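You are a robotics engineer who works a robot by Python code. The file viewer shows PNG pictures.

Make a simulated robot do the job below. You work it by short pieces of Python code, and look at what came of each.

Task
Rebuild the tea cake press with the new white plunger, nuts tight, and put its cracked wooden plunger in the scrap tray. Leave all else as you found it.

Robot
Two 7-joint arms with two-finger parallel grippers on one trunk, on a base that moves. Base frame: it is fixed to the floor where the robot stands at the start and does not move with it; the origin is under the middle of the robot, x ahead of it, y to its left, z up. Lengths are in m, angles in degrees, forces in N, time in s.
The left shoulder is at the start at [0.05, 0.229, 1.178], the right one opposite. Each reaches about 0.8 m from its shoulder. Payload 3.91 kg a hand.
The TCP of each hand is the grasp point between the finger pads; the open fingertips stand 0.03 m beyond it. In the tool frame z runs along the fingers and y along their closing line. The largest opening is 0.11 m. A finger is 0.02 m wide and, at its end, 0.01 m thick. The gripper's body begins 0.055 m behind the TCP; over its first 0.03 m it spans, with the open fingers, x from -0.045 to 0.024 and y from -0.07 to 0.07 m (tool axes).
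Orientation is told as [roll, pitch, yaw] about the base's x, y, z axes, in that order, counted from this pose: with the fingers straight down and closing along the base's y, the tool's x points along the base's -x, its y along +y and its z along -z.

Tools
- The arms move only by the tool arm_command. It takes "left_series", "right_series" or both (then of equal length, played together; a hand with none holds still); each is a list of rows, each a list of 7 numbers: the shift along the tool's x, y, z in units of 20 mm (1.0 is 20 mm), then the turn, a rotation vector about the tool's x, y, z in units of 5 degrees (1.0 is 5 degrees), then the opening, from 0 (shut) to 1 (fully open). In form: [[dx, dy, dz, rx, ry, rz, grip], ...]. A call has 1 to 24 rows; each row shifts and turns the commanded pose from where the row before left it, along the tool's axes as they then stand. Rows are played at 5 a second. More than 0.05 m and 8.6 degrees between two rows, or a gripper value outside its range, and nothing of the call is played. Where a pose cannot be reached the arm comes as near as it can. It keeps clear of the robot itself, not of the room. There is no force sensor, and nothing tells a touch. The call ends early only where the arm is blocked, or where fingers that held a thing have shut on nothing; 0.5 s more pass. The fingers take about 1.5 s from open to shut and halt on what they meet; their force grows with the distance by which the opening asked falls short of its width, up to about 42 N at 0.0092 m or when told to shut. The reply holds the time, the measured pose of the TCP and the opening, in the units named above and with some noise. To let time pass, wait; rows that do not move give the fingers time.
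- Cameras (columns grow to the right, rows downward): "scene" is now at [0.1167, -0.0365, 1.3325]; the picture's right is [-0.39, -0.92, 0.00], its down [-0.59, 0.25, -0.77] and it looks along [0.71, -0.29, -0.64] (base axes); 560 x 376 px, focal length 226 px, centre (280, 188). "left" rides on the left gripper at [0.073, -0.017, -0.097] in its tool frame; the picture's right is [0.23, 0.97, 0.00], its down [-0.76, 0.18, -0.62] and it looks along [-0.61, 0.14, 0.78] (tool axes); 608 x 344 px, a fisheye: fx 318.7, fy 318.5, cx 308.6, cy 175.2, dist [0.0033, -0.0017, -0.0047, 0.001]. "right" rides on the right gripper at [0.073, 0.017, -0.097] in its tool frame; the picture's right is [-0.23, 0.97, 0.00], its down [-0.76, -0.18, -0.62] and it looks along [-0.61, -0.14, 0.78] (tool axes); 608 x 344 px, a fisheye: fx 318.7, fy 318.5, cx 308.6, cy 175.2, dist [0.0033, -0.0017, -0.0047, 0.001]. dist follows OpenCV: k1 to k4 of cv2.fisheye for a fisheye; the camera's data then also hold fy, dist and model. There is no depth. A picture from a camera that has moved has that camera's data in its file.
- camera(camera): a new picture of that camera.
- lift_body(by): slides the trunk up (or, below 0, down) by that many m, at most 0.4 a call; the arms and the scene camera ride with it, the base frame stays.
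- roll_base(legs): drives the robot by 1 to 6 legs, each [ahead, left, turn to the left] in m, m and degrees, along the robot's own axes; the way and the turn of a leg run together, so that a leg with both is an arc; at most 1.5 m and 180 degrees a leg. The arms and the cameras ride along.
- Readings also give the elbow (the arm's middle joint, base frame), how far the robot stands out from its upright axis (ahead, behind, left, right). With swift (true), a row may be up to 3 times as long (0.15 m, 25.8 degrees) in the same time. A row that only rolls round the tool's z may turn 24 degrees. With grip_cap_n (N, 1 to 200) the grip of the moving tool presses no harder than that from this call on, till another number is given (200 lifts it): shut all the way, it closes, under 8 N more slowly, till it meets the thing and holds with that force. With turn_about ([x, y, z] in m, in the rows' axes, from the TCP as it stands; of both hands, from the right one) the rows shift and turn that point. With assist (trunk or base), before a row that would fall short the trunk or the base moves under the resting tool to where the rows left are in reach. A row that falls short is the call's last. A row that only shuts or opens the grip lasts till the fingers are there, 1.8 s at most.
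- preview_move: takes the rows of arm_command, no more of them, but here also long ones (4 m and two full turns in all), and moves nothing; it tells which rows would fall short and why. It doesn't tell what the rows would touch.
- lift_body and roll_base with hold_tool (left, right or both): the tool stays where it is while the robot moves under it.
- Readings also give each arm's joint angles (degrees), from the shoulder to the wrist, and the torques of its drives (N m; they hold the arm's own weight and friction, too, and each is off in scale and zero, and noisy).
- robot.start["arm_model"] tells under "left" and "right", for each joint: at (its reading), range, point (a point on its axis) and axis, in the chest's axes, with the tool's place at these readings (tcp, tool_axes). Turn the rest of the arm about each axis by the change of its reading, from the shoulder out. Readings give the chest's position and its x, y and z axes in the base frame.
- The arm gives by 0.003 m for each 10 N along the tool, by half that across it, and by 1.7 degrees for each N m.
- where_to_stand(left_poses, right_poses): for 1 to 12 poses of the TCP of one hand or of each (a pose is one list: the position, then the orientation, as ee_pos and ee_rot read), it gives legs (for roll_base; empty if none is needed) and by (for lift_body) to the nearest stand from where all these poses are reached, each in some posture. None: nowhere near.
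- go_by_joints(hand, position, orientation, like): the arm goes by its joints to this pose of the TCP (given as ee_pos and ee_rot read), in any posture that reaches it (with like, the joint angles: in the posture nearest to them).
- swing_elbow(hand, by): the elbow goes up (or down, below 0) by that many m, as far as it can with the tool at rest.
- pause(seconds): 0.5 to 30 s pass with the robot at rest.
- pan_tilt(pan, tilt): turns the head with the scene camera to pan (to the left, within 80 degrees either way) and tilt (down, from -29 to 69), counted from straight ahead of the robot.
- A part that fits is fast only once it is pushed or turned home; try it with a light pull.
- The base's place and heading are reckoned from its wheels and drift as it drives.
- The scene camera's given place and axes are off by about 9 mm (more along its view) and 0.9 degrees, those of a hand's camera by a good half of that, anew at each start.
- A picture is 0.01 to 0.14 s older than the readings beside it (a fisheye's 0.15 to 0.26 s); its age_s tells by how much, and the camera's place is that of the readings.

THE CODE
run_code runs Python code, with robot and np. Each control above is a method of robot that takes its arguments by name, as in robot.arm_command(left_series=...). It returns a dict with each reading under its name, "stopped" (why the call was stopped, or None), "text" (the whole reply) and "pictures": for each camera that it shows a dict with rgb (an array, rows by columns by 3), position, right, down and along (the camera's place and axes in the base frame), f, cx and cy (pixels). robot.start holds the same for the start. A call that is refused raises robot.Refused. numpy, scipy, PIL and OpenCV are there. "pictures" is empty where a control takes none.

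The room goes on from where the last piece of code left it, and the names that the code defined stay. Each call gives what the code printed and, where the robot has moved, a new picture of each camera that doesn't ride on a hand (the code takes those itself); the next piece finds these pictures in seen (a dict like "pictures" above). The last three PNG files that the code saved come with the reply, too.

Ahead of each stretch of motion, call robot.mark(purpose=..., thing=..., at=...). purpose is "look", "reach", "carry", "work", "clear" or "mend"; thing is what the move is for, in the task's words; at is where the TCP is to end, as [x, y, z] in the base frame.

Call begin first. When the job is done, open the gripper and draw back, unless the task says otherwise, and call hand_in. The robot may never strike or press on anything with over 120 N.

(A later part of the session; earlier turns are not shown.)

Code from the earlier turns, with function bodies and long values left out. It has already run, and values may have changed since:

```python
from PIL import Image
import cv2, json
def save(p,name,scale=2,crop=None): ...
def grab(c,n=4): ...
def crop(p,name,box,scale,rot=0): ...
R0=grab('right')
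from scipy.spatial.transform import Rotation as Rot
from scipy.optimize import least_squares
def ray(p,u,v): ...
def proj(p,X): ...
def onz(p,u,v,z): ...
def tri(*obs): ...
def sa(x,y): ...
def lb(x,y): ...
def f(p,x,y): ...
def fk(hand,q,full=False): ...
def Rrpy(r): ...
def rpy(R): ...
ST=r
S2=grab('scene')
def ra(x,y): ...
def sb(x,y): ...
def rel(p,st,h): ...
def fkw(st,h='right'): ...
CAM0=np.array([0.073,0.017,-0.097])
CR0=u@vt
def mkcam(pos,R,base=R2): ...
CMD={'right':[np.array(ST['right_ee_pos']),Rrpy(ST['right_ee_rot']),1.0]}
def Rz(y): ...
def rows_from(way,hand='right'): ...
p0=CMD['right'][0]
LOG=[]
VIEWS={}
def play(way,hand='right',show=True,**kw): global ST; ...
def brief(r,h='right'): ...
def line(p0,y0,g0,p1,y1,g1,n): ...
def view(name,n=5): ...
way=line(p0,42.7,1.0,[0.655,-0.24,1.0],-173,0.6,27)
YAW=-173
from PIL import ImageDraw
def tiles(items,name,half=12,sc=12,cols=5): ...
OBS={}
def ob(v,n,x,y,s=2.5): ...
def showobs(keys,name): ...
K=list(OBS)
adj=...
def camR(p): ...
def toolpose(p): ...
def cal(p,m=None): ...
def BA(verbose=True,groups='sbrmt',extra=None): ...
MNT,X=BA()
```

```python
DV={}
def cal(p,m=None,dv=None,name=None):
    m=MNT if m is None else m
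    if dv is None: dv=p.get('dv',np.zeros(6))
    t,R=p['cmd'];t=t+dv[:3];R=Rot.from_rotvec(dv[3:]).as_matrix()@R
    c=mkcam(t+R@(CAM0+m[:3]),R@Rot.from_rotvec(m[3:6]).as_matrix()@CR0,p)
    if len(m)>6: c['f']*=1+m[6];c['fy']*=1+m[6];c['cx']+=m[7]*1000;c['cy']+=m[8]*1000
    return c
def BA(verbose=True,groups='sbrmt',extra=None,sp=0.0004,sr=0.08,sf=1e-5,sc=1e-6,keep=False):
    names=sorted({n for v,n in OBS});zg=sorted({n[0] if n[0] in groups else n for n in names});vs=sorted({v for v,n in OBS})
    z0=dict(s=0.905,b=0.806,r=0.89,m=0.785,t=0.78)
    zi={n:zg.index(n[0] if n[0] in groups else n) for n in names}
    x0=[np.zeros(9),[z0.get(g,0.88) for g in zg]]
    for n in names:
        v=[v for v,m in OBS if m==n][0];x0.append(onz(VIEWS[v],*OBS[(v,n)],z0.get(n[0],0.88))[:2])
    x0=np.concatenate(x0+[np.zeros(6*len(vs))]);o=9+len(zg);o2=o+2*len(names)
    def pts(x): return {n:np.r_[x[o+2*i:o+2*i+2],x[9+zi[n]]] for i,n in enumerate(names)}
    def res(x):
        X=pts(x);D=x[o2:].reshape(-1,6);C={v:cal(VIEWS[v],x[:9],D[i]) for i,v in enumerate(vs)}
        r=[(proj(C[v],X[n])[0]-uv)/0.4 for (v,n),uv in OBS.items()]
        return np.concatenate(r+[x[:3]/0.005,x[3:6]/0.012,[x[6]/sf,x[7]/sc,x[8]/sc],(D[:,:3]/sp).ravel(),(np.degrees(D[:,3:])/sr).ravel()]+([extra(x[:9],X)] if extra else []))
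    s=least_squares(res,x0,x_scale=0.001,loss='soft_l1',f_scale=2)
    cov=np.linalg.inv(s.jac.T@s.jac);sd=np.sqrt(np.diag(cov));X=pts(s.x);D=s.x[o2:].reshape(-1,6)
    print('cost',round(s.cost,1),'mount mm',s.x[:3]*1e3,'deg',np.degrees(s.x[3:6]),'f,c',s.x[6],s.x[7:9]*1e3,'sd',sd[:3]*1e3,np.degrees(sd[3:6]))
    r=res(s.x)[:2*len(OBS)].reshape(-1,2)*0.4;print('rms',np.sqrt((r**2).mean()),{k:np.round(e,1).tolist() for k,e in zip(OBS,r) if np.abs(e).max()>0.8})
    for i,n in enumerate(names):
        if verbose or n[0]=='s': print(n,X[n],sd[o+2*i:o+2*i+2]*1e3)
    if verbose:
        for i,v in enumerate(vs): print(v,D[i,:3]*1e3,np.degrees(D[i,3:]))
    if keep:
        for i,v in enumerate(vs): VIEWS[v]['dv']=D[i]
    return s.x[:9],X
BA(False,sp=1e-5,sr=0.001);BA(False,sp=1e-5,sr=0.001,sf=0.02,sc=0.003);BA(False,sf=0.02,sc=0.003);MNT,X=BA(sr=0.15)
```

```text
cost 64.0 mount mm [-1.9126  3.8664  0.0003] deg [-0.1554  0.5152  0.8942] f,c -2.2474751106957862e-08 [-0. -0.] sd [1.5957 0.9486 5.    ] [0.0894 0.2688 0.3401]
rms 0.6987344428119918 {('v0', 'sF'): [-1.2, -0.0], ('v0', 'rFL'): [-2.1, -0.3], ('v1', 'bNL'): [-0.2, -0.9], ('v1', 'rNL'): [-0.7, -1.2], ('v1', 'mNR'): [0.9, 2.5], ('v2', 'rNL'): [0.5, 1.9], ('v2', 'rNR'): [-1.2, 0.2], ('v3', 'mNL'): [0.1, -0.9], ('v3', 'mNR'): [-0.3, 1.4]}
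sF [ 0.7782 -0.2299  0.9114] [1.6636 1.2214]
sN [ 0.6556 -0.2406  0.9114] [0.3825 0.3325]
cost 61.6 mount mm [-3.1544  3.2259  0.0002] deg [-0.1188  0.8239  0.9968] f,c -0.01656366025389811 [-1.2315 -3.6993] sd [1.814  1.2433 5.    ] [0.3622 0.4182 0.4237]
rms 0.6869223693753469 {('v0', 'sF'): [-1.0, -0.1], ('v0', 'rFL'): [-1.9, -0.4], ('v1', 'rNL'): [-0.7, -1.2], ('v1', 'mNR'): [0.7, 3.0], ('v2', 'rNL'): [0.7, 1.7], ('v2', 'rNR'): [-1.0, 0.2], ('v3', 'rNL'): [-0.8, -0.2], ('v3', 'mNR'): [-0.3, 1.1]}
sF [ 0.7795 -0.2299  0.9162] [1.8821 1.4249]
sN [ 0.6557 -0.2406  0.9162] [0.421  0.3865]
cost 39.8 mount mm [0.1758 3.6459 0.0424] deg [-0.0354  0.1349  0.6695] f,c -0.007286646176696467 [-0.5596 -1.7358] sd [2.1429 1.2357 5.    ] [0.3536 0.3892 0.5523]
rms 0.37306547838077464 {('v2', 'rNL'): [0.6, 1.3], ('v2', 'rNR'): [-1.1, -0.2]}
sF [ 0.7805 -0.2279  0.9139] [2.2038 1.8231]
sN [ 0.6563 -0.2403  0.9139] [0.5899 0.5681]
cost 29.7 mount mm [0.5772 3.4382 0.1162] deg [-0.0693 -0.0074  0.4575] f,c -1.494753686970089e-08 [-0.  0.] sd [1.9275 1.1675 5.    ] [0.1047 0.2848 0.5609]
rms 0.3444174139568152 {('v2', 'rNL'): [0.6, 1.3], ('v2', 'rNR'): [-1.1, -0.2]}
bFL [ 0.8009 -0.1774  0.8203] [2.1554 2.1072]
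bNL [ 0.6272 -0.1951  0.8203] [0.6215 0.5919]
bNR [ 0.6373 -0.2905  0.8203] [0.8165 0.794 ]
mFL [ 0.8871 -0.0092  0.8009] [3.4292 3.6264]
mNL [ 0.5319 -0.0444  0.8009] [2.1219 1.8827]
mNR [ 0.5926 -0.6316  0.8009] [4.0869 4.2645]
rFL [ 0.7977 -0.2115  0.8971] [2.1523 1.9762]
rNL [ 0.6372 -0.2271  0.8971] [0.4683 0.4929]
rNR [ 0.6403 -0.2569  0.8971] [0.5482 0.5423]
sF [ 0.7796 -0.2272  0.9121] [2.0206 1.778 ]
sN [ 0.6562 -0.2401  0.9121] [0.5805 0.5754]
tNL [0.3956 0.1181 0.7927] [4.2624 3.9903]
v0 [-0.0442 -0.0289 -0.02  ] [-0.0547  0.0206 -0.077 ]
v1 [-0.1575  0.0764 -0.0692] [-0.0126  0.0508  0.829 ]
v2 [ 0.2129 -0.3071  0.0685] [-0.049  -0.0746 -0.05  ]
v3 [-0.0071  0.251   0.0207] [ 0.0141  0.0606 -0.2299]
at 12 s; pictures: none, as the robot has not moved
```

```python
a=grab('right',3)
ST=robot.pause(seconds=0.5);brief(ST)
b=view('v3b');print(b['position'],b['right'],toolpose(b)[0],rpy(toolpose(b)[1]))
def shift(p,q,u,v,h=20):
    u,v=int(u),int(v)
    A=cv2.cvtColor(p['rgb'],cv2.COLOR_RGB2GRAY).astype(np.float32)[max(v-h,0):v+h,max(u-h,0):u+h];B=cv2.cvtColor(q['rgb'],cv2.COLOR_RGB2GRAY).astype(np.float32)[max(v-h,0):v+h,max(u-h,0):u+h]
    W=np.eye(2,3,dtype=np.float32);cc,W=cv2.findTransformECC(A,B,W,cv2.MOTION_TRANSLATION,(3,100,1e-6),None,1);return np.round(W[:,2],2)
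for n in ['sN','mNL','mNR','bNR']:
    print(n,shift(VIEWS['v3'],a,*OBS[('v3',n)]),shift(VIEWS['v3'],b,*OBS[('v3',n)]))
for i in range(3):
    ST=robot.pause(seconds=0.5);brief(ST);c=grab('right',1);print(toolpose(c)[0],rpy(toolpose(c)[1]),shift(b,c,*OBS[('v3','sN')]))
```

```text
t 12.8 pos [0.6563, -0.2384, 1.0009] rot [0.0, -0.1, -172.7] err mm [1.3 1.6 0.9] deg [-0.01  0.1   0.3 ] w 0.0649 
   q [-24.7, 132.9, -1.7, 107.0, -54.4, 53.2, 49.6] tau [6.66, 5.11, 4.43, -3.34, 0.09, -0.07, -0.2] chest z 1.1773
[ 0.7303 -0.247   1.0973] [-0.1019 -0.9948 -0.0008] [ 0.6557 -0.2392  1.0003] [  -0.0385   -0.011  -172.8435]
sN [0. 0.] [0.15 0.19]
mNL [-0. -0.] [-0.34 -0.34]
mNR [ 0.   -0.01] [-0.43  1.25]
bNR [ 0.03 -0.01] [-0.42  0.42]
t 13.3 pos [0.6563, -0.2384, 1.0008] rot [0.0, -0.1, -172.7] err mm [1.3 1.6 0.8] deg [-0.01  0.1   0.3 ] w 0.0649 
   q [-24.7, 132.9, -1.7, 107.0, -54.4, 53.2, 49.6] tau [6.94, 5.47, 4.36, -3.38, 0.1, -0.07, -0.16] chest z 1.1773
[ 0.6557 -0.2392  1.0003] [  -0.0437   -0.0207 -172.8332] [-0.12 -0.16]
t 13.8 pos [0.6563, -0.2384, 1.0008] rot [0.0, -0.1, -172.7] err mm [1.3 1.6 0.8] deg [-0.01  0.1   0.3 ] w 0.0649 
   q [-24.7, 132.9, -1.7, 107.0, -54.4, 53.2, 49.6] tau [6.95, 5.61, 4.54, -3.36, 0.1, -0.07, -0.17] chest z 1.1773
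[ 0.6557 -0.2392  1.0003] [  -0.0465   -0.02   -172.8332] [-0.06 -0.18]
t 14.3 pos [0.6563, -0.2384, 1.0008] rot [0.0, -0.1, -172.7] err mm [1.3 1.6 0.8] deg [-0.01  0.1   0.3 ] w 0.0649 
   q [-24.7, 132.9, -1.7, 107.0, -54.4, 53.2, 49.6] tau [6.81, 5.6, 4.41, -3.35, 0.1, -0.09, -0.15] chest z 1.1773
[ 0.6557 -0.2392  1.0003] [  -0.041    -0.017  -172.8285] [-0.06 -0.17]
at 14 s; pictures: scene
```

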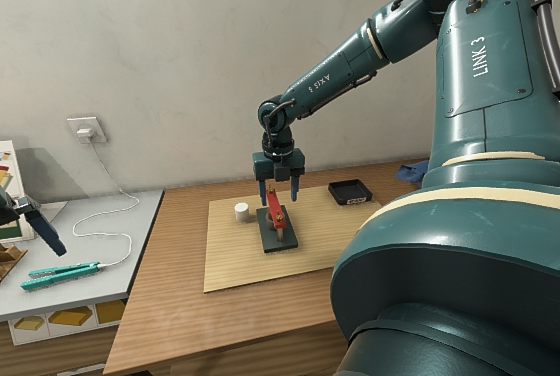

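```python
old=VIEWS['v3'];new=view('v3',8);VIEWS.pop('v3b')
for (v,n) in list(OBS):
    if v=='v3': OBS[(v,n)]=OBS[(v,n)]+shift(old,new,*OBS[(v,n)],h=8)
for k in VIEWS: print(k,np.degrees(Rot.from_matrix(fkw(VIEWS[k]['st'])[1]@VIEWS[k]['cmd'][1].T).as_rotvec()))
FO={('v0',1,-1):(195.0,134.3),('v0',-1,-1):(209.5,162),('v0',1,1):(413,88.8),('v0',-1,1):(414.7,121.7),
('v1',1,-1):(516/2.5,329/2.5),('v1',-1,-1):(550/2.5,401/2.5),('v1',1,1):(1001/2.5,227/2.5),('v1',-1,1):(1005/2.5,310/2.5),
('v2',1,-1):(551/2.5,320/2.5),('v2',-1,-1):(583/2.5,394/2.5),('v2',1,1):(960/2.5,234/2.5),('v2',-1,1):(967/2.5,317/2.5),
('v3',1,-1):(585/2.5,312/2.5),('v3',-1,-1):(616/2.5,387/2.5),('v3',1,1):(921/2.5,241/2.5),('v3',-1,1):(931/2.5,324/2.5)}
tiles([(str(k),VIEWS[k[0]],*uv) for k,uv in FO.items()],'a.png',half=14,cols=4)
crop(new,'b.png',(265,40,345,125),12)
crop(VIEWS['v2'],'c.png',(310,25,390,95),12)
```

```text
v0 [-0.0592  0.0586  0.1797]
v1 [-0.0617  0.1117 -0.1779]
v2 [-0.0629 -0.0707  0.1908]
v3 [0.0961 0.1591 0.1776]
at 14 s; pictures: a.png, b.png, c.png
```

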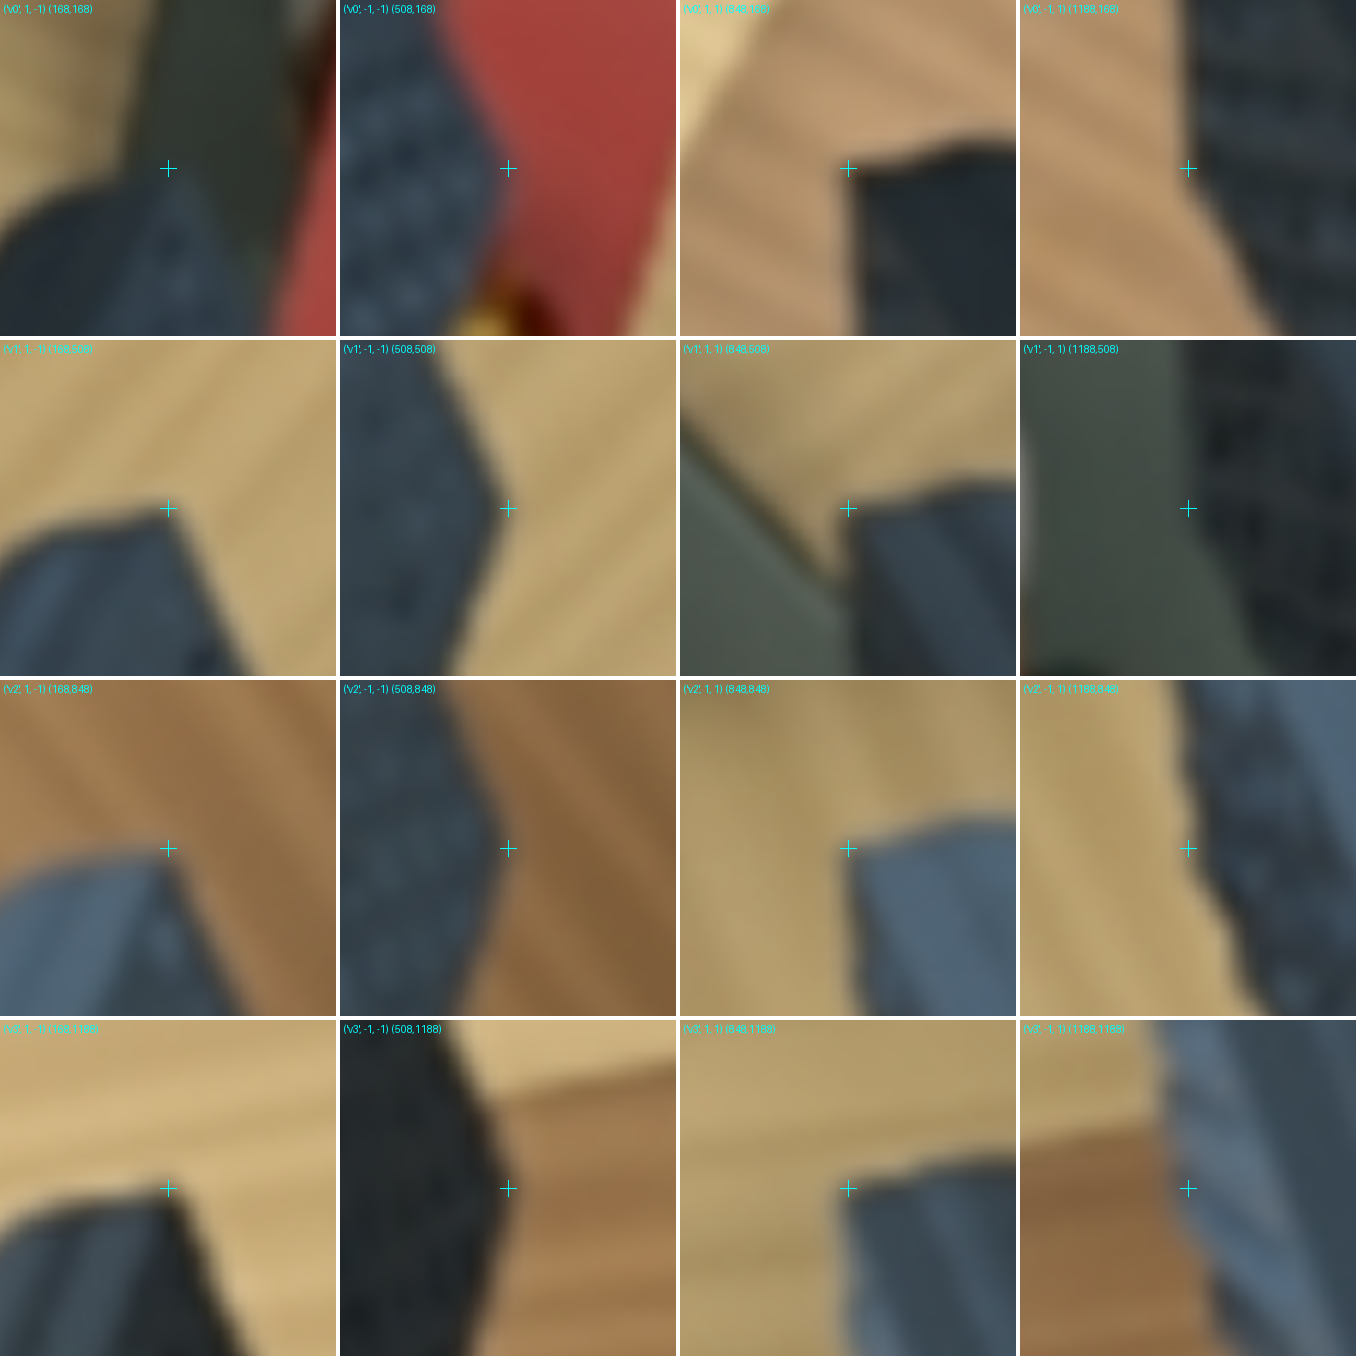

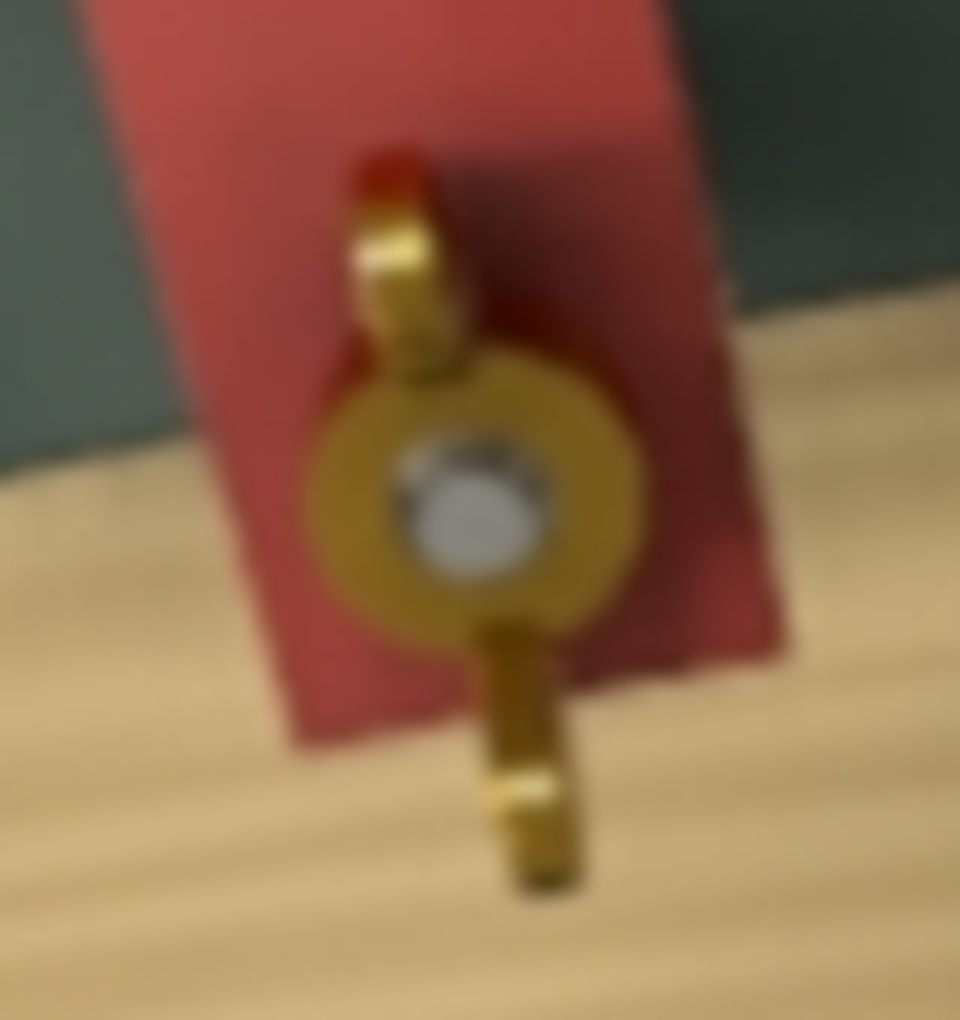

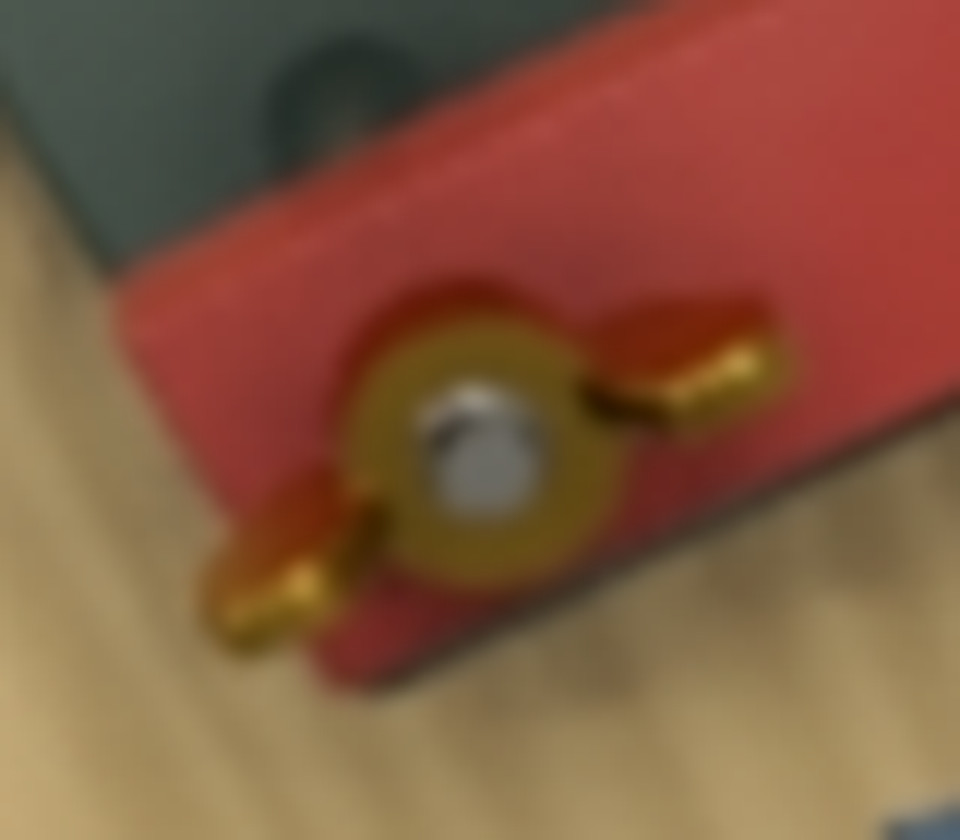

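```python
fadj={('v0',1,-1):(10,-8),('v0',-1,-1):(12,8),('v0',1,1):(-10,0),('v0',-1,1):(-2,14),('v1',1,-1):(9,-12),('v1',-1,-1):(10,2),('v1',1,1):(-11,2),('v1',-1,1):(0,10),
('v2',1,-1):(6,-8),('v2',-1,-1):(10,6),('v2',1,1):(-11,-3),('v2',-1,1):(4,8),('v3',1,-1):(14,-5),('v3',-1,-1):(14,0),('v3',1,1):(-14,0),('v3',-1,1):(-17,0)}
FO2={k:np.array(v)+np.array(fadj[k])/12 for k,v in FO.items()}
WID={'v0':0.11,'v1':0.0972,'v2':0.0812,'v3':0.065}
def fres(m,g):
    c=mkcam(CAM0+m[:3],Rot.from_rotvec(m[3:6]).as_matrix()@CR0)
    return np.concatenate([proj(c,[g[3]+sx*g[0],sy*(WID[v]/2+g[1]),g[2]])[0]-uv for (v,sx,sy),uv in FO2.items()])
for free in (0,1):
    s=least_squares(lambda x:np.r_[fres(x[:6],[x[6],x[7],0.03,0])/0.5,x[:3]/0.005,x[3:6]/0.012,x[7]/(0.002 if free else 1e-5)],np.r_[np.zeros(6),0.01,0],x_scale=0.001)
    print(s.x[:3]*1e3,np.degrees(s.x[3:6]),s.x[6:],np.round(s.fun[:32]*0.5,1))
    g=[s.x[6],s.x[7],0.03,0]
    MNT,X=BA(sr=0.15,extra=lambda m,X:fres(m,g)/0.7,verbose=bool(free))
```

```text
[ 3.037  2.031 -9.064] [-0.3251 -0.2364 -0.0408] [0.0096 0.    ] [ 0.3  0.2 -0.4  0.   0.1 -0.2 -0.2 -0.1 -0.3  0.5 -0.3 -0.1 -0.  -0.3  0.3  0.  -0.   0.2 -0.1 -0.5  0.1  0.1 -0.1  0.1  0.4 -0.4  0.5 -0.2 -0.7
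 -0.   0.4  0.8]
cost 34.6 mount mm [ 2.9413  2.7436 -8.8953] deg [-0.1115 -0.2371  0.0632] f,c -4.656721425731064e-09 [-0.  0.] sd [0.5072 0.3874 0.384 ] [0.1008 0.194  0.1331]
rms 0.3632295924726639 {('v2', 'rNL'): [0.7, 1.5], ('v2', 'rNR'): [-1.1, -0.2]}
sF [ 0.7814 -0.2263  0.9191] [0.8447 0.7474]
sN [ 0.6566 -0.2398  0.9191] [0.3593 0.3752]
[ 3.5095  2.2195 -9.9201] [-0.3048 -0.2345 -0.03  ] [0.0096 0.0003] [ 0.4  0.2 -0.3  0.  -0.  -0.2 -0.3 -0.1 -0.2  0.5 -0.3 -0.1 -0.1 -0.3  0.3  0.  -0.1  0.2 -0.1 -0.5  0.2  0.1 -0.   0.1  0.3 -0.4  0.3 -0.2 -0.6
 -0.   0.6  0.8]
cost 34.8 mount mm [ 3.5739  2.8701 -9.6545] deg [-0.1096 -0.304   0.0637] f,c 2.2578864852828324e-10 [-0. -0.] sd [0.5119 0.3892 0.3872] [0.1008 0.1948 0.1329]
rms 0.36546238689328336 {('v2', 'rNL'): [0.7, 1.6], ('v2', 'rNR'): [-1.1, -0.2]}
bFL [ 0.8028 -0.1754  0.8273] [1.2073 1.0236]
bNL [ 0.6272 -0.1945  0.8273] [0.4697 0.4894]
bNR [ 0.6379 -0.2907  0.8273] [0.5218 0.6262]
mFL [ 0.8884 -0.0058  0.809 ] [2.2746 1.8617]
mNL [ 0.5304 -0.0433  0.809 ] [1.0416 1.3772]
mNR [ 0.5942 -0.6348  0.809 ] [1.4996 3.195 ]
rFL [ 0.8003 -0.2103  0.9042] [0.9221 0.8525]
rNL [ 0.6374 -0.2268  0.9042] [0.3926 0.4153]
rNR [ 0.6407 -0.2569  0.9042] [0.4027 0.4125]
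sF [ 0.782  -0.2263  0.9192] [0.8479 0.7504]
sN [ 0.6567 -0.2398  0.9192] [0.3591 0.3773]
tNL [0.3926 0.1188 0.8025] [2.3974 3.2303]
v0 [-0.1213  0.087  -0.0187] [ 0.0001  0.048  -0.1439]
v1 [-0.0774  0.1926 -0.0764] [-0.0091  0.0547  0.7068]
v2 [ 0.2604 -0.5147  0.14  ] [-0.0773 -0.0981 -0.0684]
v3 [-0.0507  0.1624 -0.0433] [ 0.0672  0.0587 -0.0756]
at 14 s; pictures: none, as the robot has not moved
```

```python
g=[0.0096,0.0001,0.03,0]
EX=lambda m,X:fres(m,g)/0.7
MNT,X=BA(False,sr=0.15,extra=EX,keep=True)
def go(p1,y1=None,g1=None,n=None,step=0.025,**kw):
    global YAW
    p0,R,g0=CMD['right'];y1=YAW if y1 is None else y1;g1=g0 if g1 is None else g1
    if n is None: n=int(max(1,np.ceil(np.linalg.norm(np.array(p1)-p0)/step),np.ceil(abs(y1-YAW)/8.4)))
    w=line(p0,YAW,g0,p1,y1,g1,n);YAW=y1
    return play(w,**kw)
def settle(t=0.6):
    global ST
    ST=robot.pause(seconds=t);return ST
robot.mark(purpose="reach",thing="near wing nut",at=[0.6566,-0.2398,0.937])
go([0.6566,-0.2398,0.937],-174,0.36,n=5);settle()
p=view('v4');c=cal(p)
save(p,'a.png',2.5)
tiles([(n,p,*proj(c,X[n])[0]) for n in ['sN','rNL','rNR','bNL','bNR','mNL']],'b.png',half=18,cols=3)
```

```text
cost 34.6 mount mm [ 3.1626  2.7871 -9.1569] deg [-0.1108 -0.2612  0.0632] f,c -3.060397563888076e-09 [-0. -0.] sd [0.5087 0.388  0.385 ] [0.1008 0.1943 0.133 ]
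rms 0.3639489405572388 {('v2', 'rNL'): [0.7, 1.5], ('v2', 'rNR'): [-1.1, -0.2]}
sF [ 0.7816 -0.2263  0.9191] [0.8457 0.7484]
sN [ 0.6566 -0.2398  0.9191] [0.3592 0.3759]
t 15.9 pos [0.658, -0.2391, 0.9363] rot [0.0, 0.1, -173.8] err mm [ 1.4  0.7 -0.7] deg [ 0.01 -0.1   0.2 ] w 0.04 
   q [-35.9, 132.7, -0.6, 105.9, -58.2, 44.0, 52.9] tau [7.84, 4.94, 4.43, -2.99, 0.19, -0.02, -0.18] chest z 1.1773
at 16 s; pictures: scene, a.png, b.png
```

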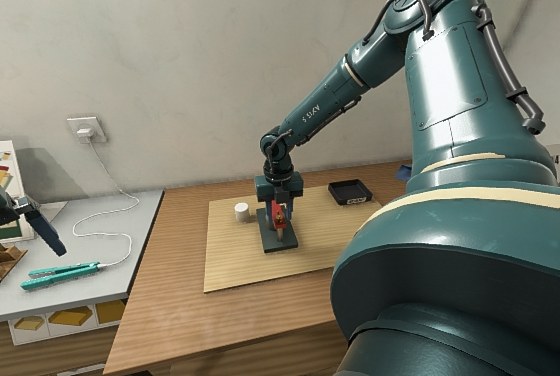

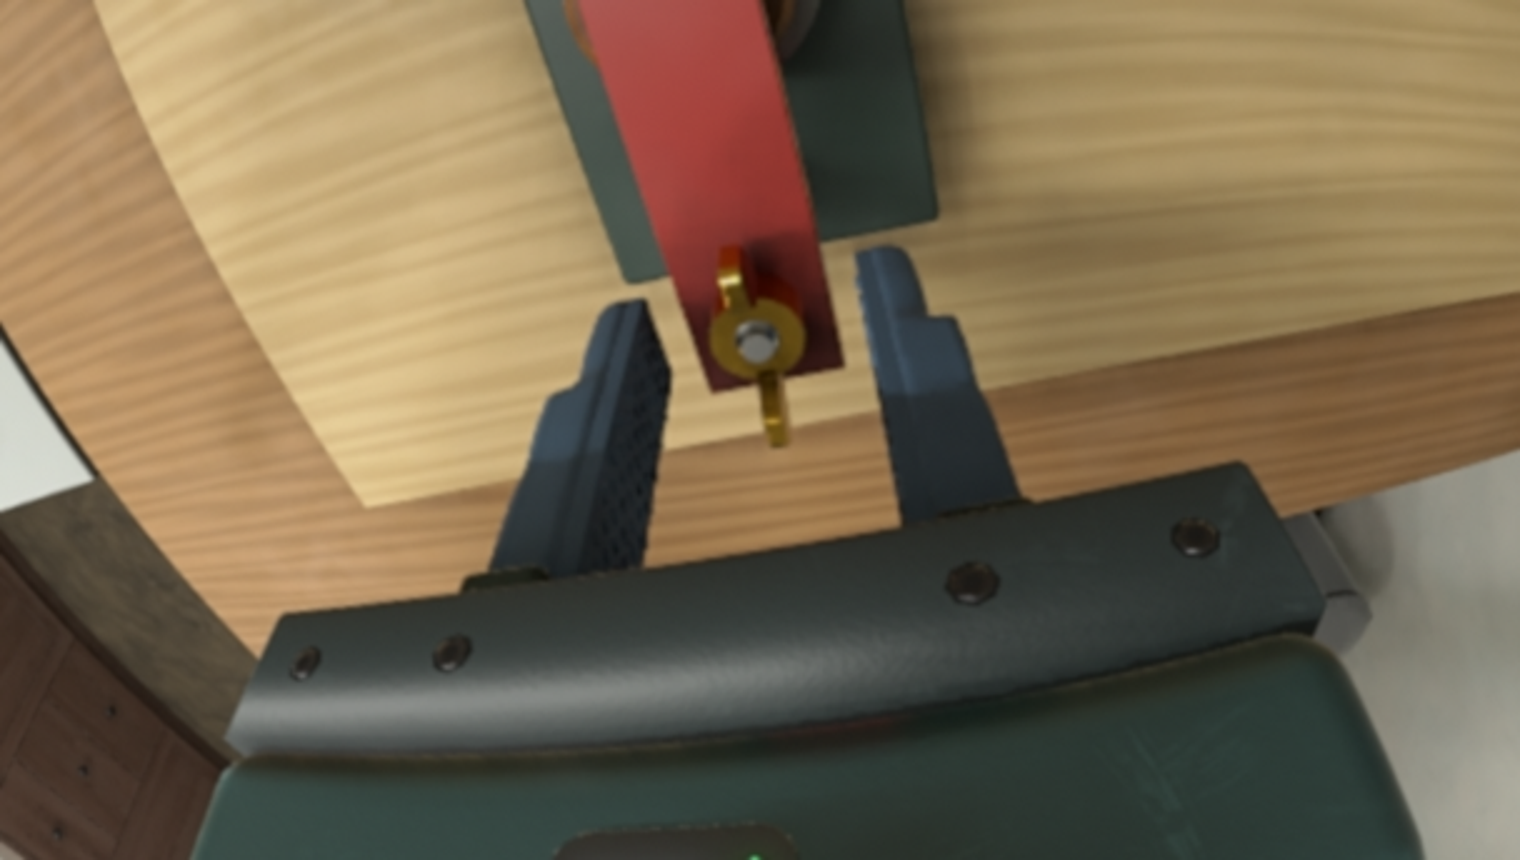

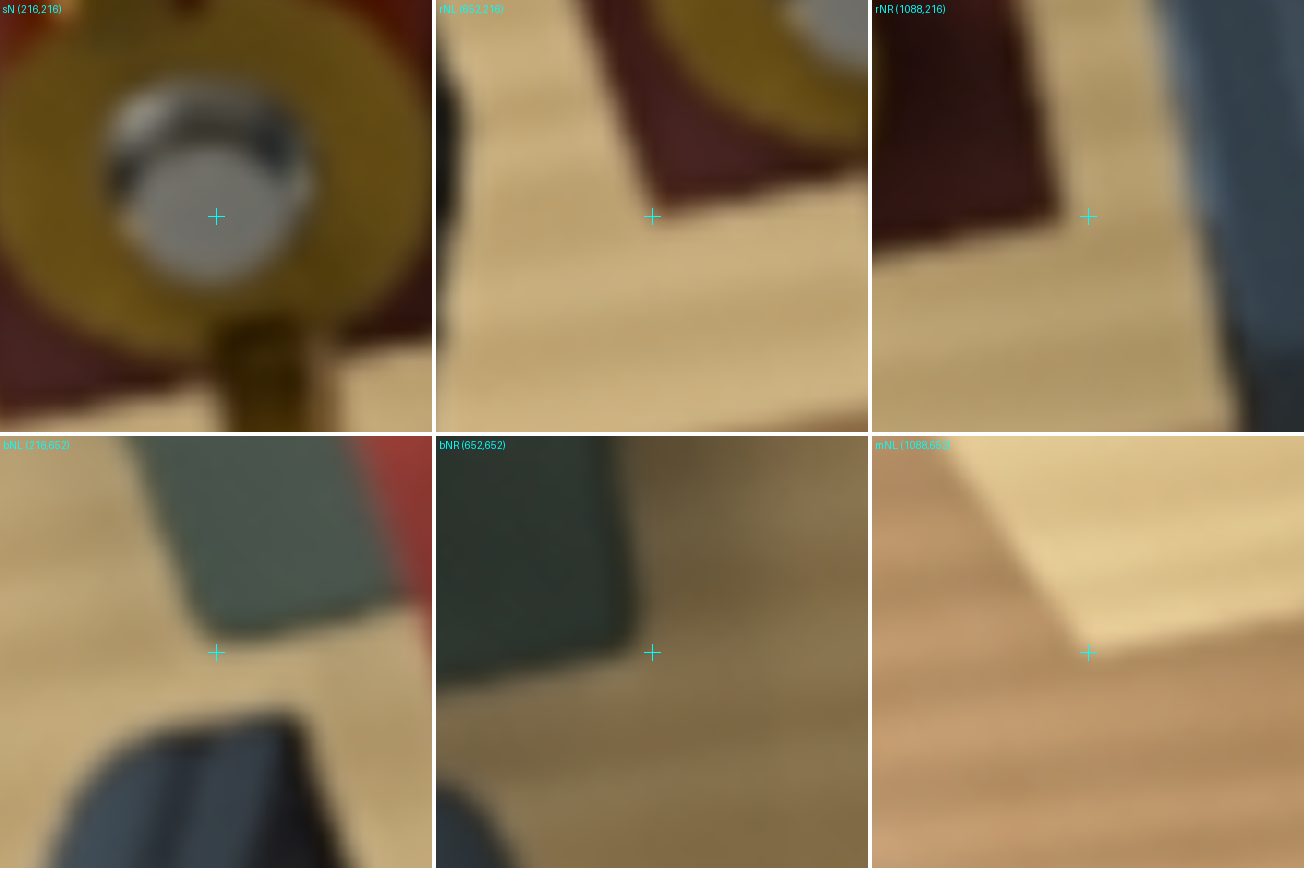

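```python
def addobs(v,d):
    c=cal(VIEWS[v])
    for n,o in d.items(): OBS[(v,n)]=proj(c,X[n])[0]+np.array(o)/12
addobs('v4',dict(sN=(-6,-2),rNL=(0,2),rNR=(-20,8),bNL=(-9,-3),bNR=(-8,2),mNL=(-3,8)))
MNT,X=BA(True,sr=0.15,extra=EX,keep=True)
robot.mark(purpose="work",thing="near wing nut",at=[0.6566,-0.2397,0.937])
PN=np.array([0.6566,-0.2397,0.937])
go(CMD['right'][0],g1=0.0,grip_cap_n=35)
view('g0',2)
go(PN,YAW+16,n=4);settle(0.5);brief(ST)
p=view('g1');c=cal(p)
save(p,'a.png',2)
tiles([(n,p,*proj(c,X[n])[0]) for n in ['sN','rNL','rNR','bNL','bNR','mNL']],'b.png',half=18,cols=3)
```

```text
cost 38.0 mount mm [ 3.1655  2.7079 -9.2006] deg [-0.1339 -0.2529  0.0442] f,c -6.688851809122754e-11 [-0.  0.] sd [0.4603 0.3648 0.3519] [0.0924 0.1681 0.1301]
rms 0.36830907187549033 {('v2', 'rNL'): [0.7, 1.9], ('v2', 'rNR'): [-1.4, -0.3]}
bFL [ 0.8024 -0.1752  0.8271] [1.0679 0.9456]
bNL [ 0.6273 -0.1944  0.8271] [0.4292 0.414 ]
bNR [ 0.6378 -0.2904  0.8271] [0.444  0.4629]
mFL [ 0.8875 -0.0059  0.8093] [1.9033 1.5582]
mNL [ 0.5303 -0.0436  0.8093] [0.9433 1.1127]
mNR [ 0.5945 -0.6332  0.8093] [1.3773 2.3877]
rFL [ 0.7996 -0.2101  0.9043] [0.8407 0.7724]
rNL [ 0.6374 -0.2269  0.9043] [0.358  0.3127]
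rNR [ 0.6406 -0.2565  0.9043] [0.3638 0.3159]
sF [ 0.7817 -0.2261  0.919 ] [0.7813 0.6791]
sN [ 0.6566 -0.2397  0.919 ] [0.3291 0.2949]
tNL [0.3926 0.1185 0.8024] [2.087 2.718]
v0 [-0.1102  0.1004 -0.0383] [ 0.0114  0.0403 -0.1351]
v1 [-0.0914  0.2052 -0.094 ] [0.0029 0.0603 0.7349]
v2 [ 0.2532 -0.4064  0.1088] [-0.0446 -0.1004 -0.0694]
v3 [-0.0829  0.2585 -0.0364] [ 0.1126  0.0887 -0.0733]
v4 [ 0.0411 -0.1869  0.0603] [-0.0389 -0.0079  0.0014]
t 17.8 pos [0.6582, -0.2386, 0.9365] rot [-0.1, 0.1, -173.8] err mm [ 1.6  1.2 -0.5] deg [ 0.11 -0.09  0.2 ] w 0.0169 
   q [-35.9, 132.7, -0.6, 105.8, -58.1, 44.0, 52.8] tau [7.44, 4.87, 3.71, -2.77, 0.08, -0.01, -0.18] chest z 1.1773
t 19.0 pos [0.6589, -0.2391, 0.9375] rot [0.0, 0.1, -157.9] err mm [2.3 0.6 0.5] deg [ 0.04 -0.09  0.1 ] w 0.0169 
   q [-35.9, 130.2, 1.4, 105.9, -61.4, 46.2, 38.9] tau [7.45, 4.66, 4.88, -0.95, 0.32, 0.16, -0.25] chest z 1.1773
t 19.5 pos [0.6589, -0.2391, 0.9375] rot [-0.1, -0.1, -157.7] err mm [2.3 0.6 0.5] deg [0.05 0.13 0.3 ] w 0.0169 
   q [-35.8, 130.1, 1.4, 106.0, -61.4, 46.2, 38.8] tau [7.31, 4.64, 4.73, -1.23, 0.49, 0.03, -0.28] chest z 1.1773
at 20 s; pictures: scene, a.png, b.png
```

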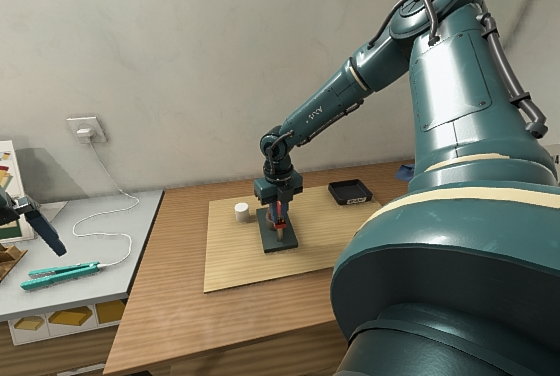

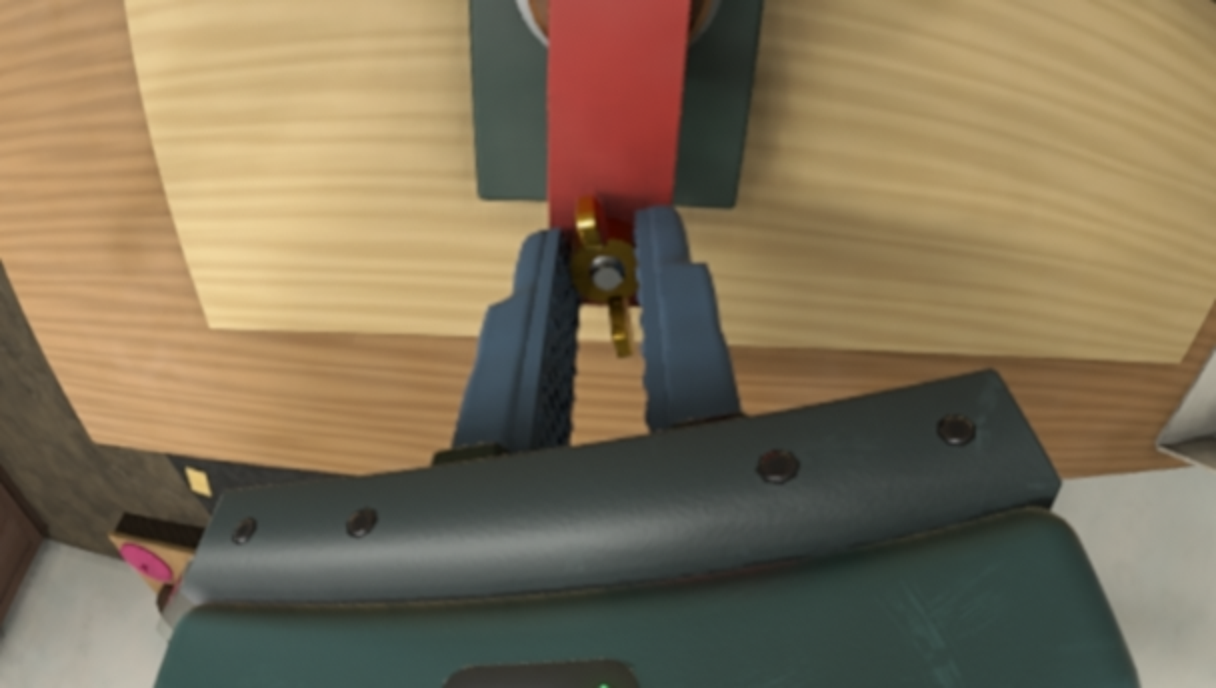

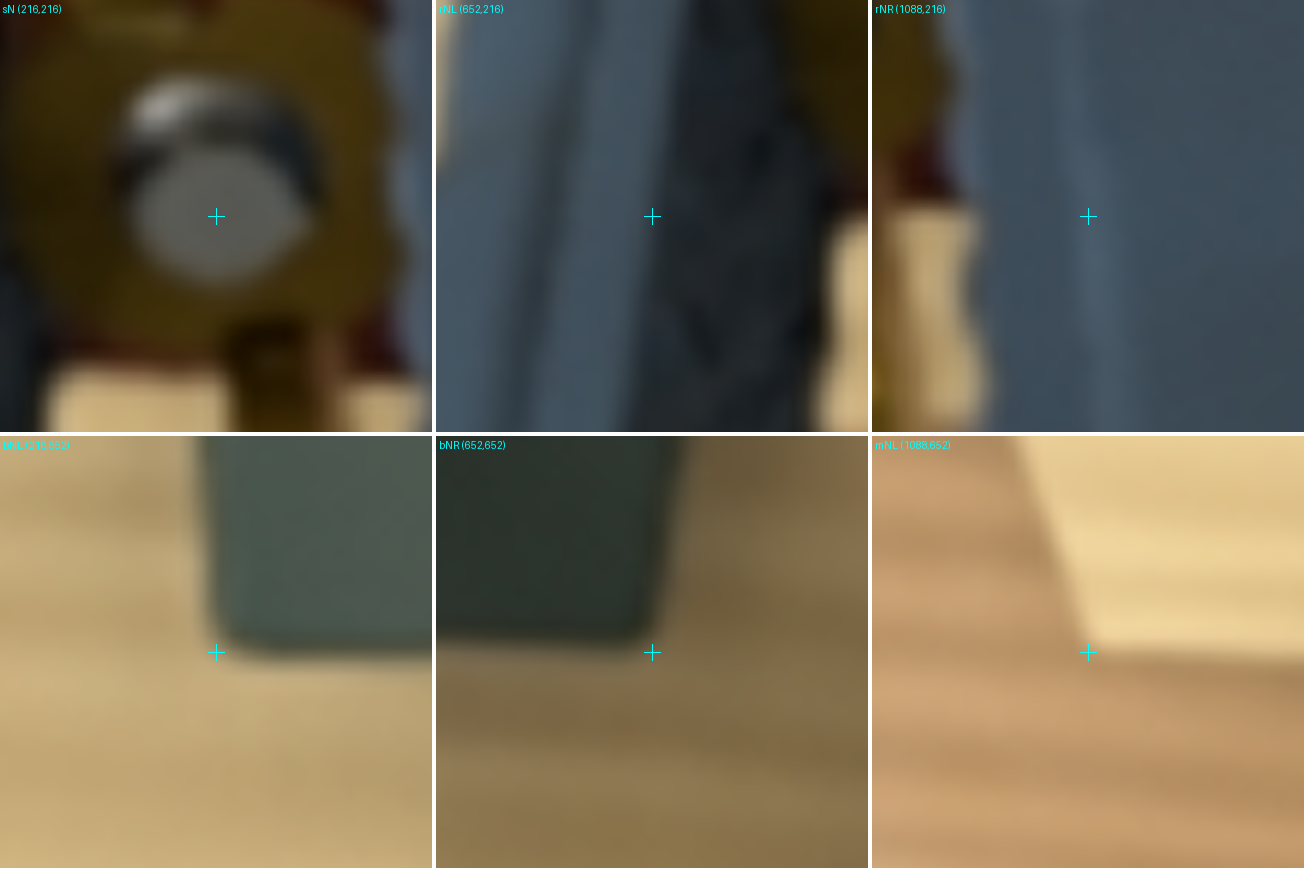

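```python
go(PN+[0,0,0.0008],6);settle(0.5);brief(ST)
p=view('g2');c=cal(p)
save(p,'a.png',2)
tiles([(n,p,*proj(c,X[n])[0]) for n in ['sN','rNL','rNR','bNL','bNR','mFL']],'b.png',half=18,cols=3)
tiles([(n,VIEWS[n],303,135) for n in ['g0','g2']],'c.png',half=45,sc=8,cols=2)
print(toolpose(p)[0],toolpose(VIEWS['g0'])[0])
```

```text
t 23.9 pos [0.6577, -0.2398, 0.9377] rot [0.0, 0.0, 6.3] err mm [ 1.1 -0.1 -0.1] deg [0.  0.  0.3] w 0.0169 
   q [-40.2, 115.3, 17.0, 106.1, -76.8, 60.8, -118.4] tau [6.74, 5.08, 6.5, -1.3, 0.07, -0.1, -0.23] chest z 1.1773
t 24.4 pos [0.6577, -0.2398, 0.9377] rot [0.0, 0.0, 6.3] err mm [ 1.1 -0.1 -0.1] deg [0.  0.  0.3] w 0.0169 
   q [-40.2, 115.3, 17.1, 106.1, -76.8, 60.8, -118.4] tau [6.96, 5.35, 6.08, -1.3, 0.2, -0.12, -0.06] chest z 1.1773
[ 0.6565 -0.2397  0.9379] [ 0.6578 -0.2393  0.9375]
at 24 s; pictures: scene, a.png, b.png, c.png
```

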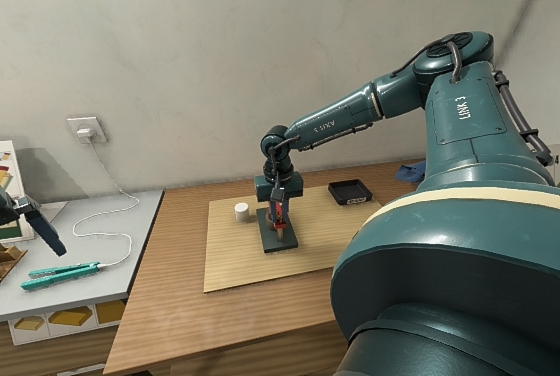

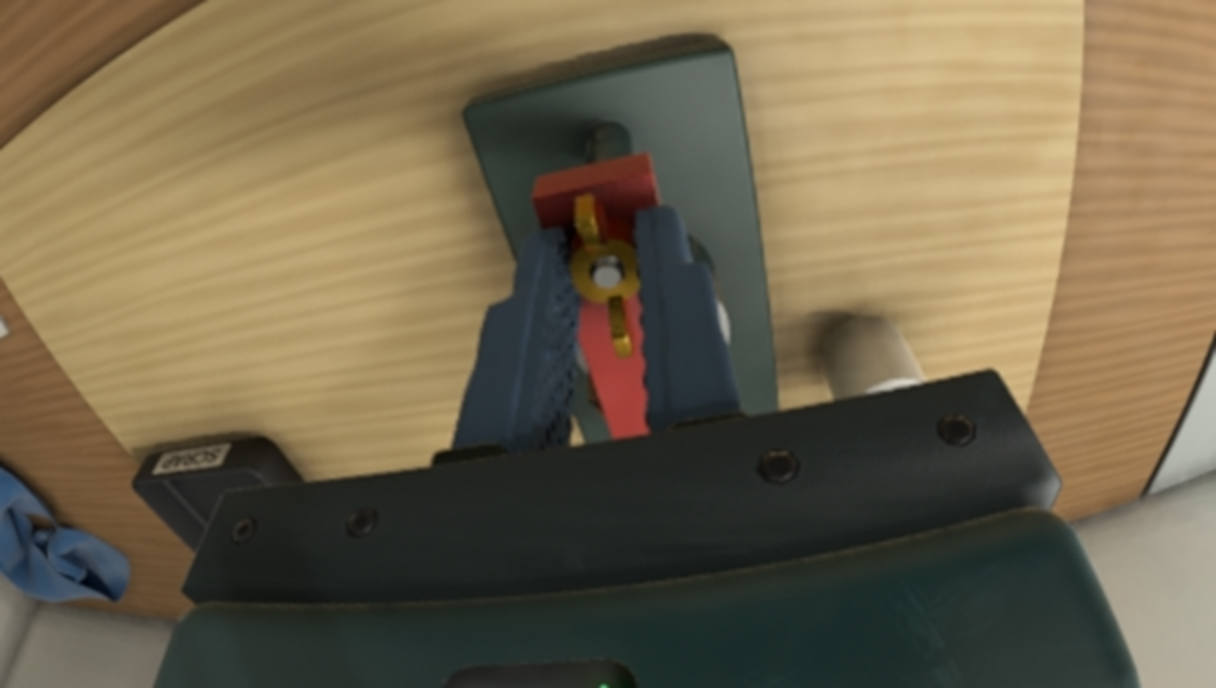

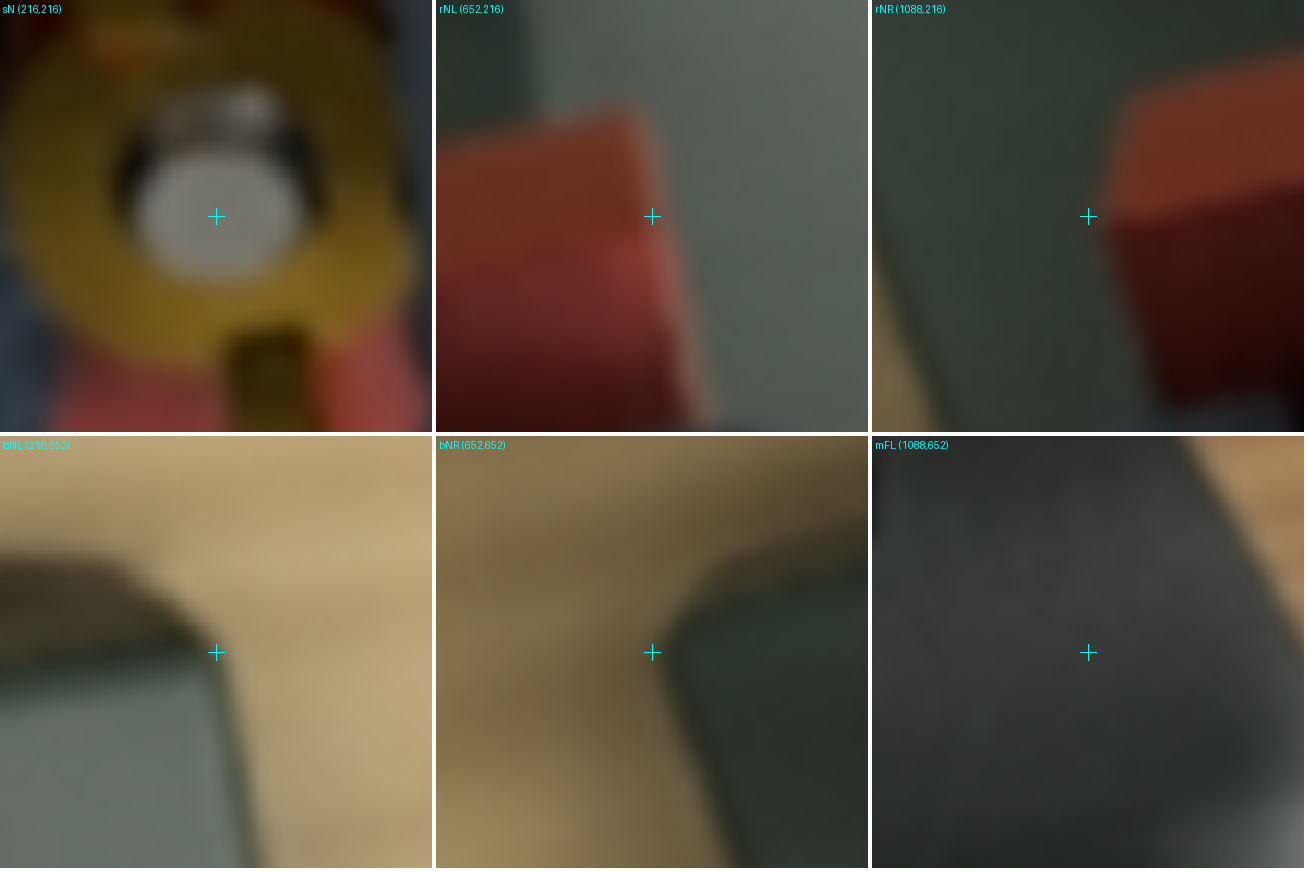

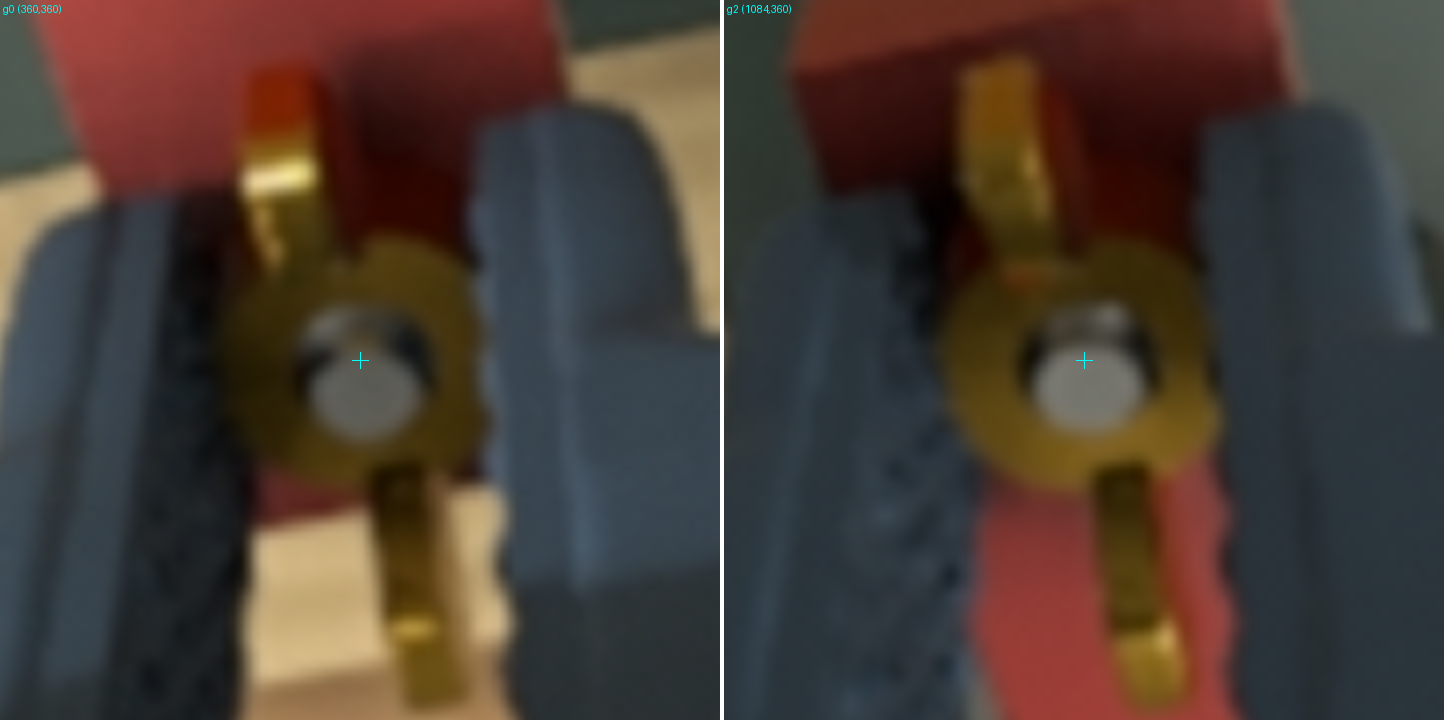

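```python
P_=CMD['right'][0]
for y in [60,70,85,-290,-300,-315]:
    print(y,robot.preview_move(right_series=rows_from(line(P_,YAW,0,P_,y,0,int(np.ceil(abs(y-YAW)/22)))))['text'])
```

```text
60 every row is in reach
70 right hand would fall short: row 3 (row 3: joint 1, 7 at its end (1 is at the shoulder); short by 0.001 m and 7.0 degrees; another posture of the arm reaches the last pose; with assist the robot looks for a place from which the rows are in reach)
85 right hand would fall short: row 3, 4 (row 3: joint 7 at its end (1 is at the shoulder); short by 0.0 m and 3.0 degrees; another posture of the arm reaches the last pose; with assist the robot looks for a place from which the rows are in reach)
-290 every row is in reach
-300 every row is in reach
-315 right hand would fall short: row 15 (row 15: joint 2, 7 at its end (1 is at the shoulder); short by 0.002 m and 4.0 degrees; another posture of the arm reaches the last pose; with assist the robot looks for a place from which the rows are in reach)
at 24 s; pictures: scene
```

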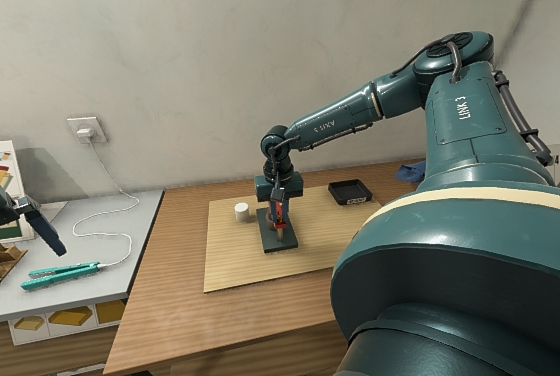

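```python
def roll(y1,g1=None,rate=22,**kw):
    return go(CMD['right'][0],y1,g1,n=int(np.ceil(abs(y1-YAW)/rate)),**kw)
go(PN+[0,0,0.002],59);settle(0.5);brief(ST);print(ST['right_elbow'])
p=view('g3');c=cal(p)
save(p,'a.png',2)
tiles([(n,p,*proj(c,X[n])[0]) for n in ['sN','bNL','bNR']],'b.png',half=18,cols=3)
tiles([(n,VIEWS[n],303,135) for n in ['g0','g2','g3']],'c.png',half=24,sc=10,cols=3)
print(toolpose(p)[0])
```

```text
t 26.1 pos [0.6579, -0.24, 0.9379] rot [-0.1, 0.1, 59.1] err mm [ 1.3 -0.3 -1.1] deg [-0.14 -0.03  0.1 ] w 0.0169 
   q [-41.6, 113.5, 19.9, 106.0, -78.5, 62.8, -170.7] tau [7.04, 5.16, 7.87, -0.61, 0.34, -0.4, -0.24] chest z 1.1773
t 26.6 pos [0.6579, -0.24, 0.9379] rot [-0.1, 0.1, 59.1] err mm [ 1.3 -0.3 -1.1] deg [-0.14 -0.03  0.1 ] w 0.0169 
   q [-41.6, 113.5, 20.0, 106.1, -78.5, 62.9, -170.7] tau [7.37, 5.6, 7.48, -0.63, 0.37, -0.48, -0.21] chest z 1.1773
[0.5411, -0.4834, 1.2609]
[ 0.657  -0.2405  0.9384]
at 27 s; pictures: scene, a.png, b.png, c.png
```

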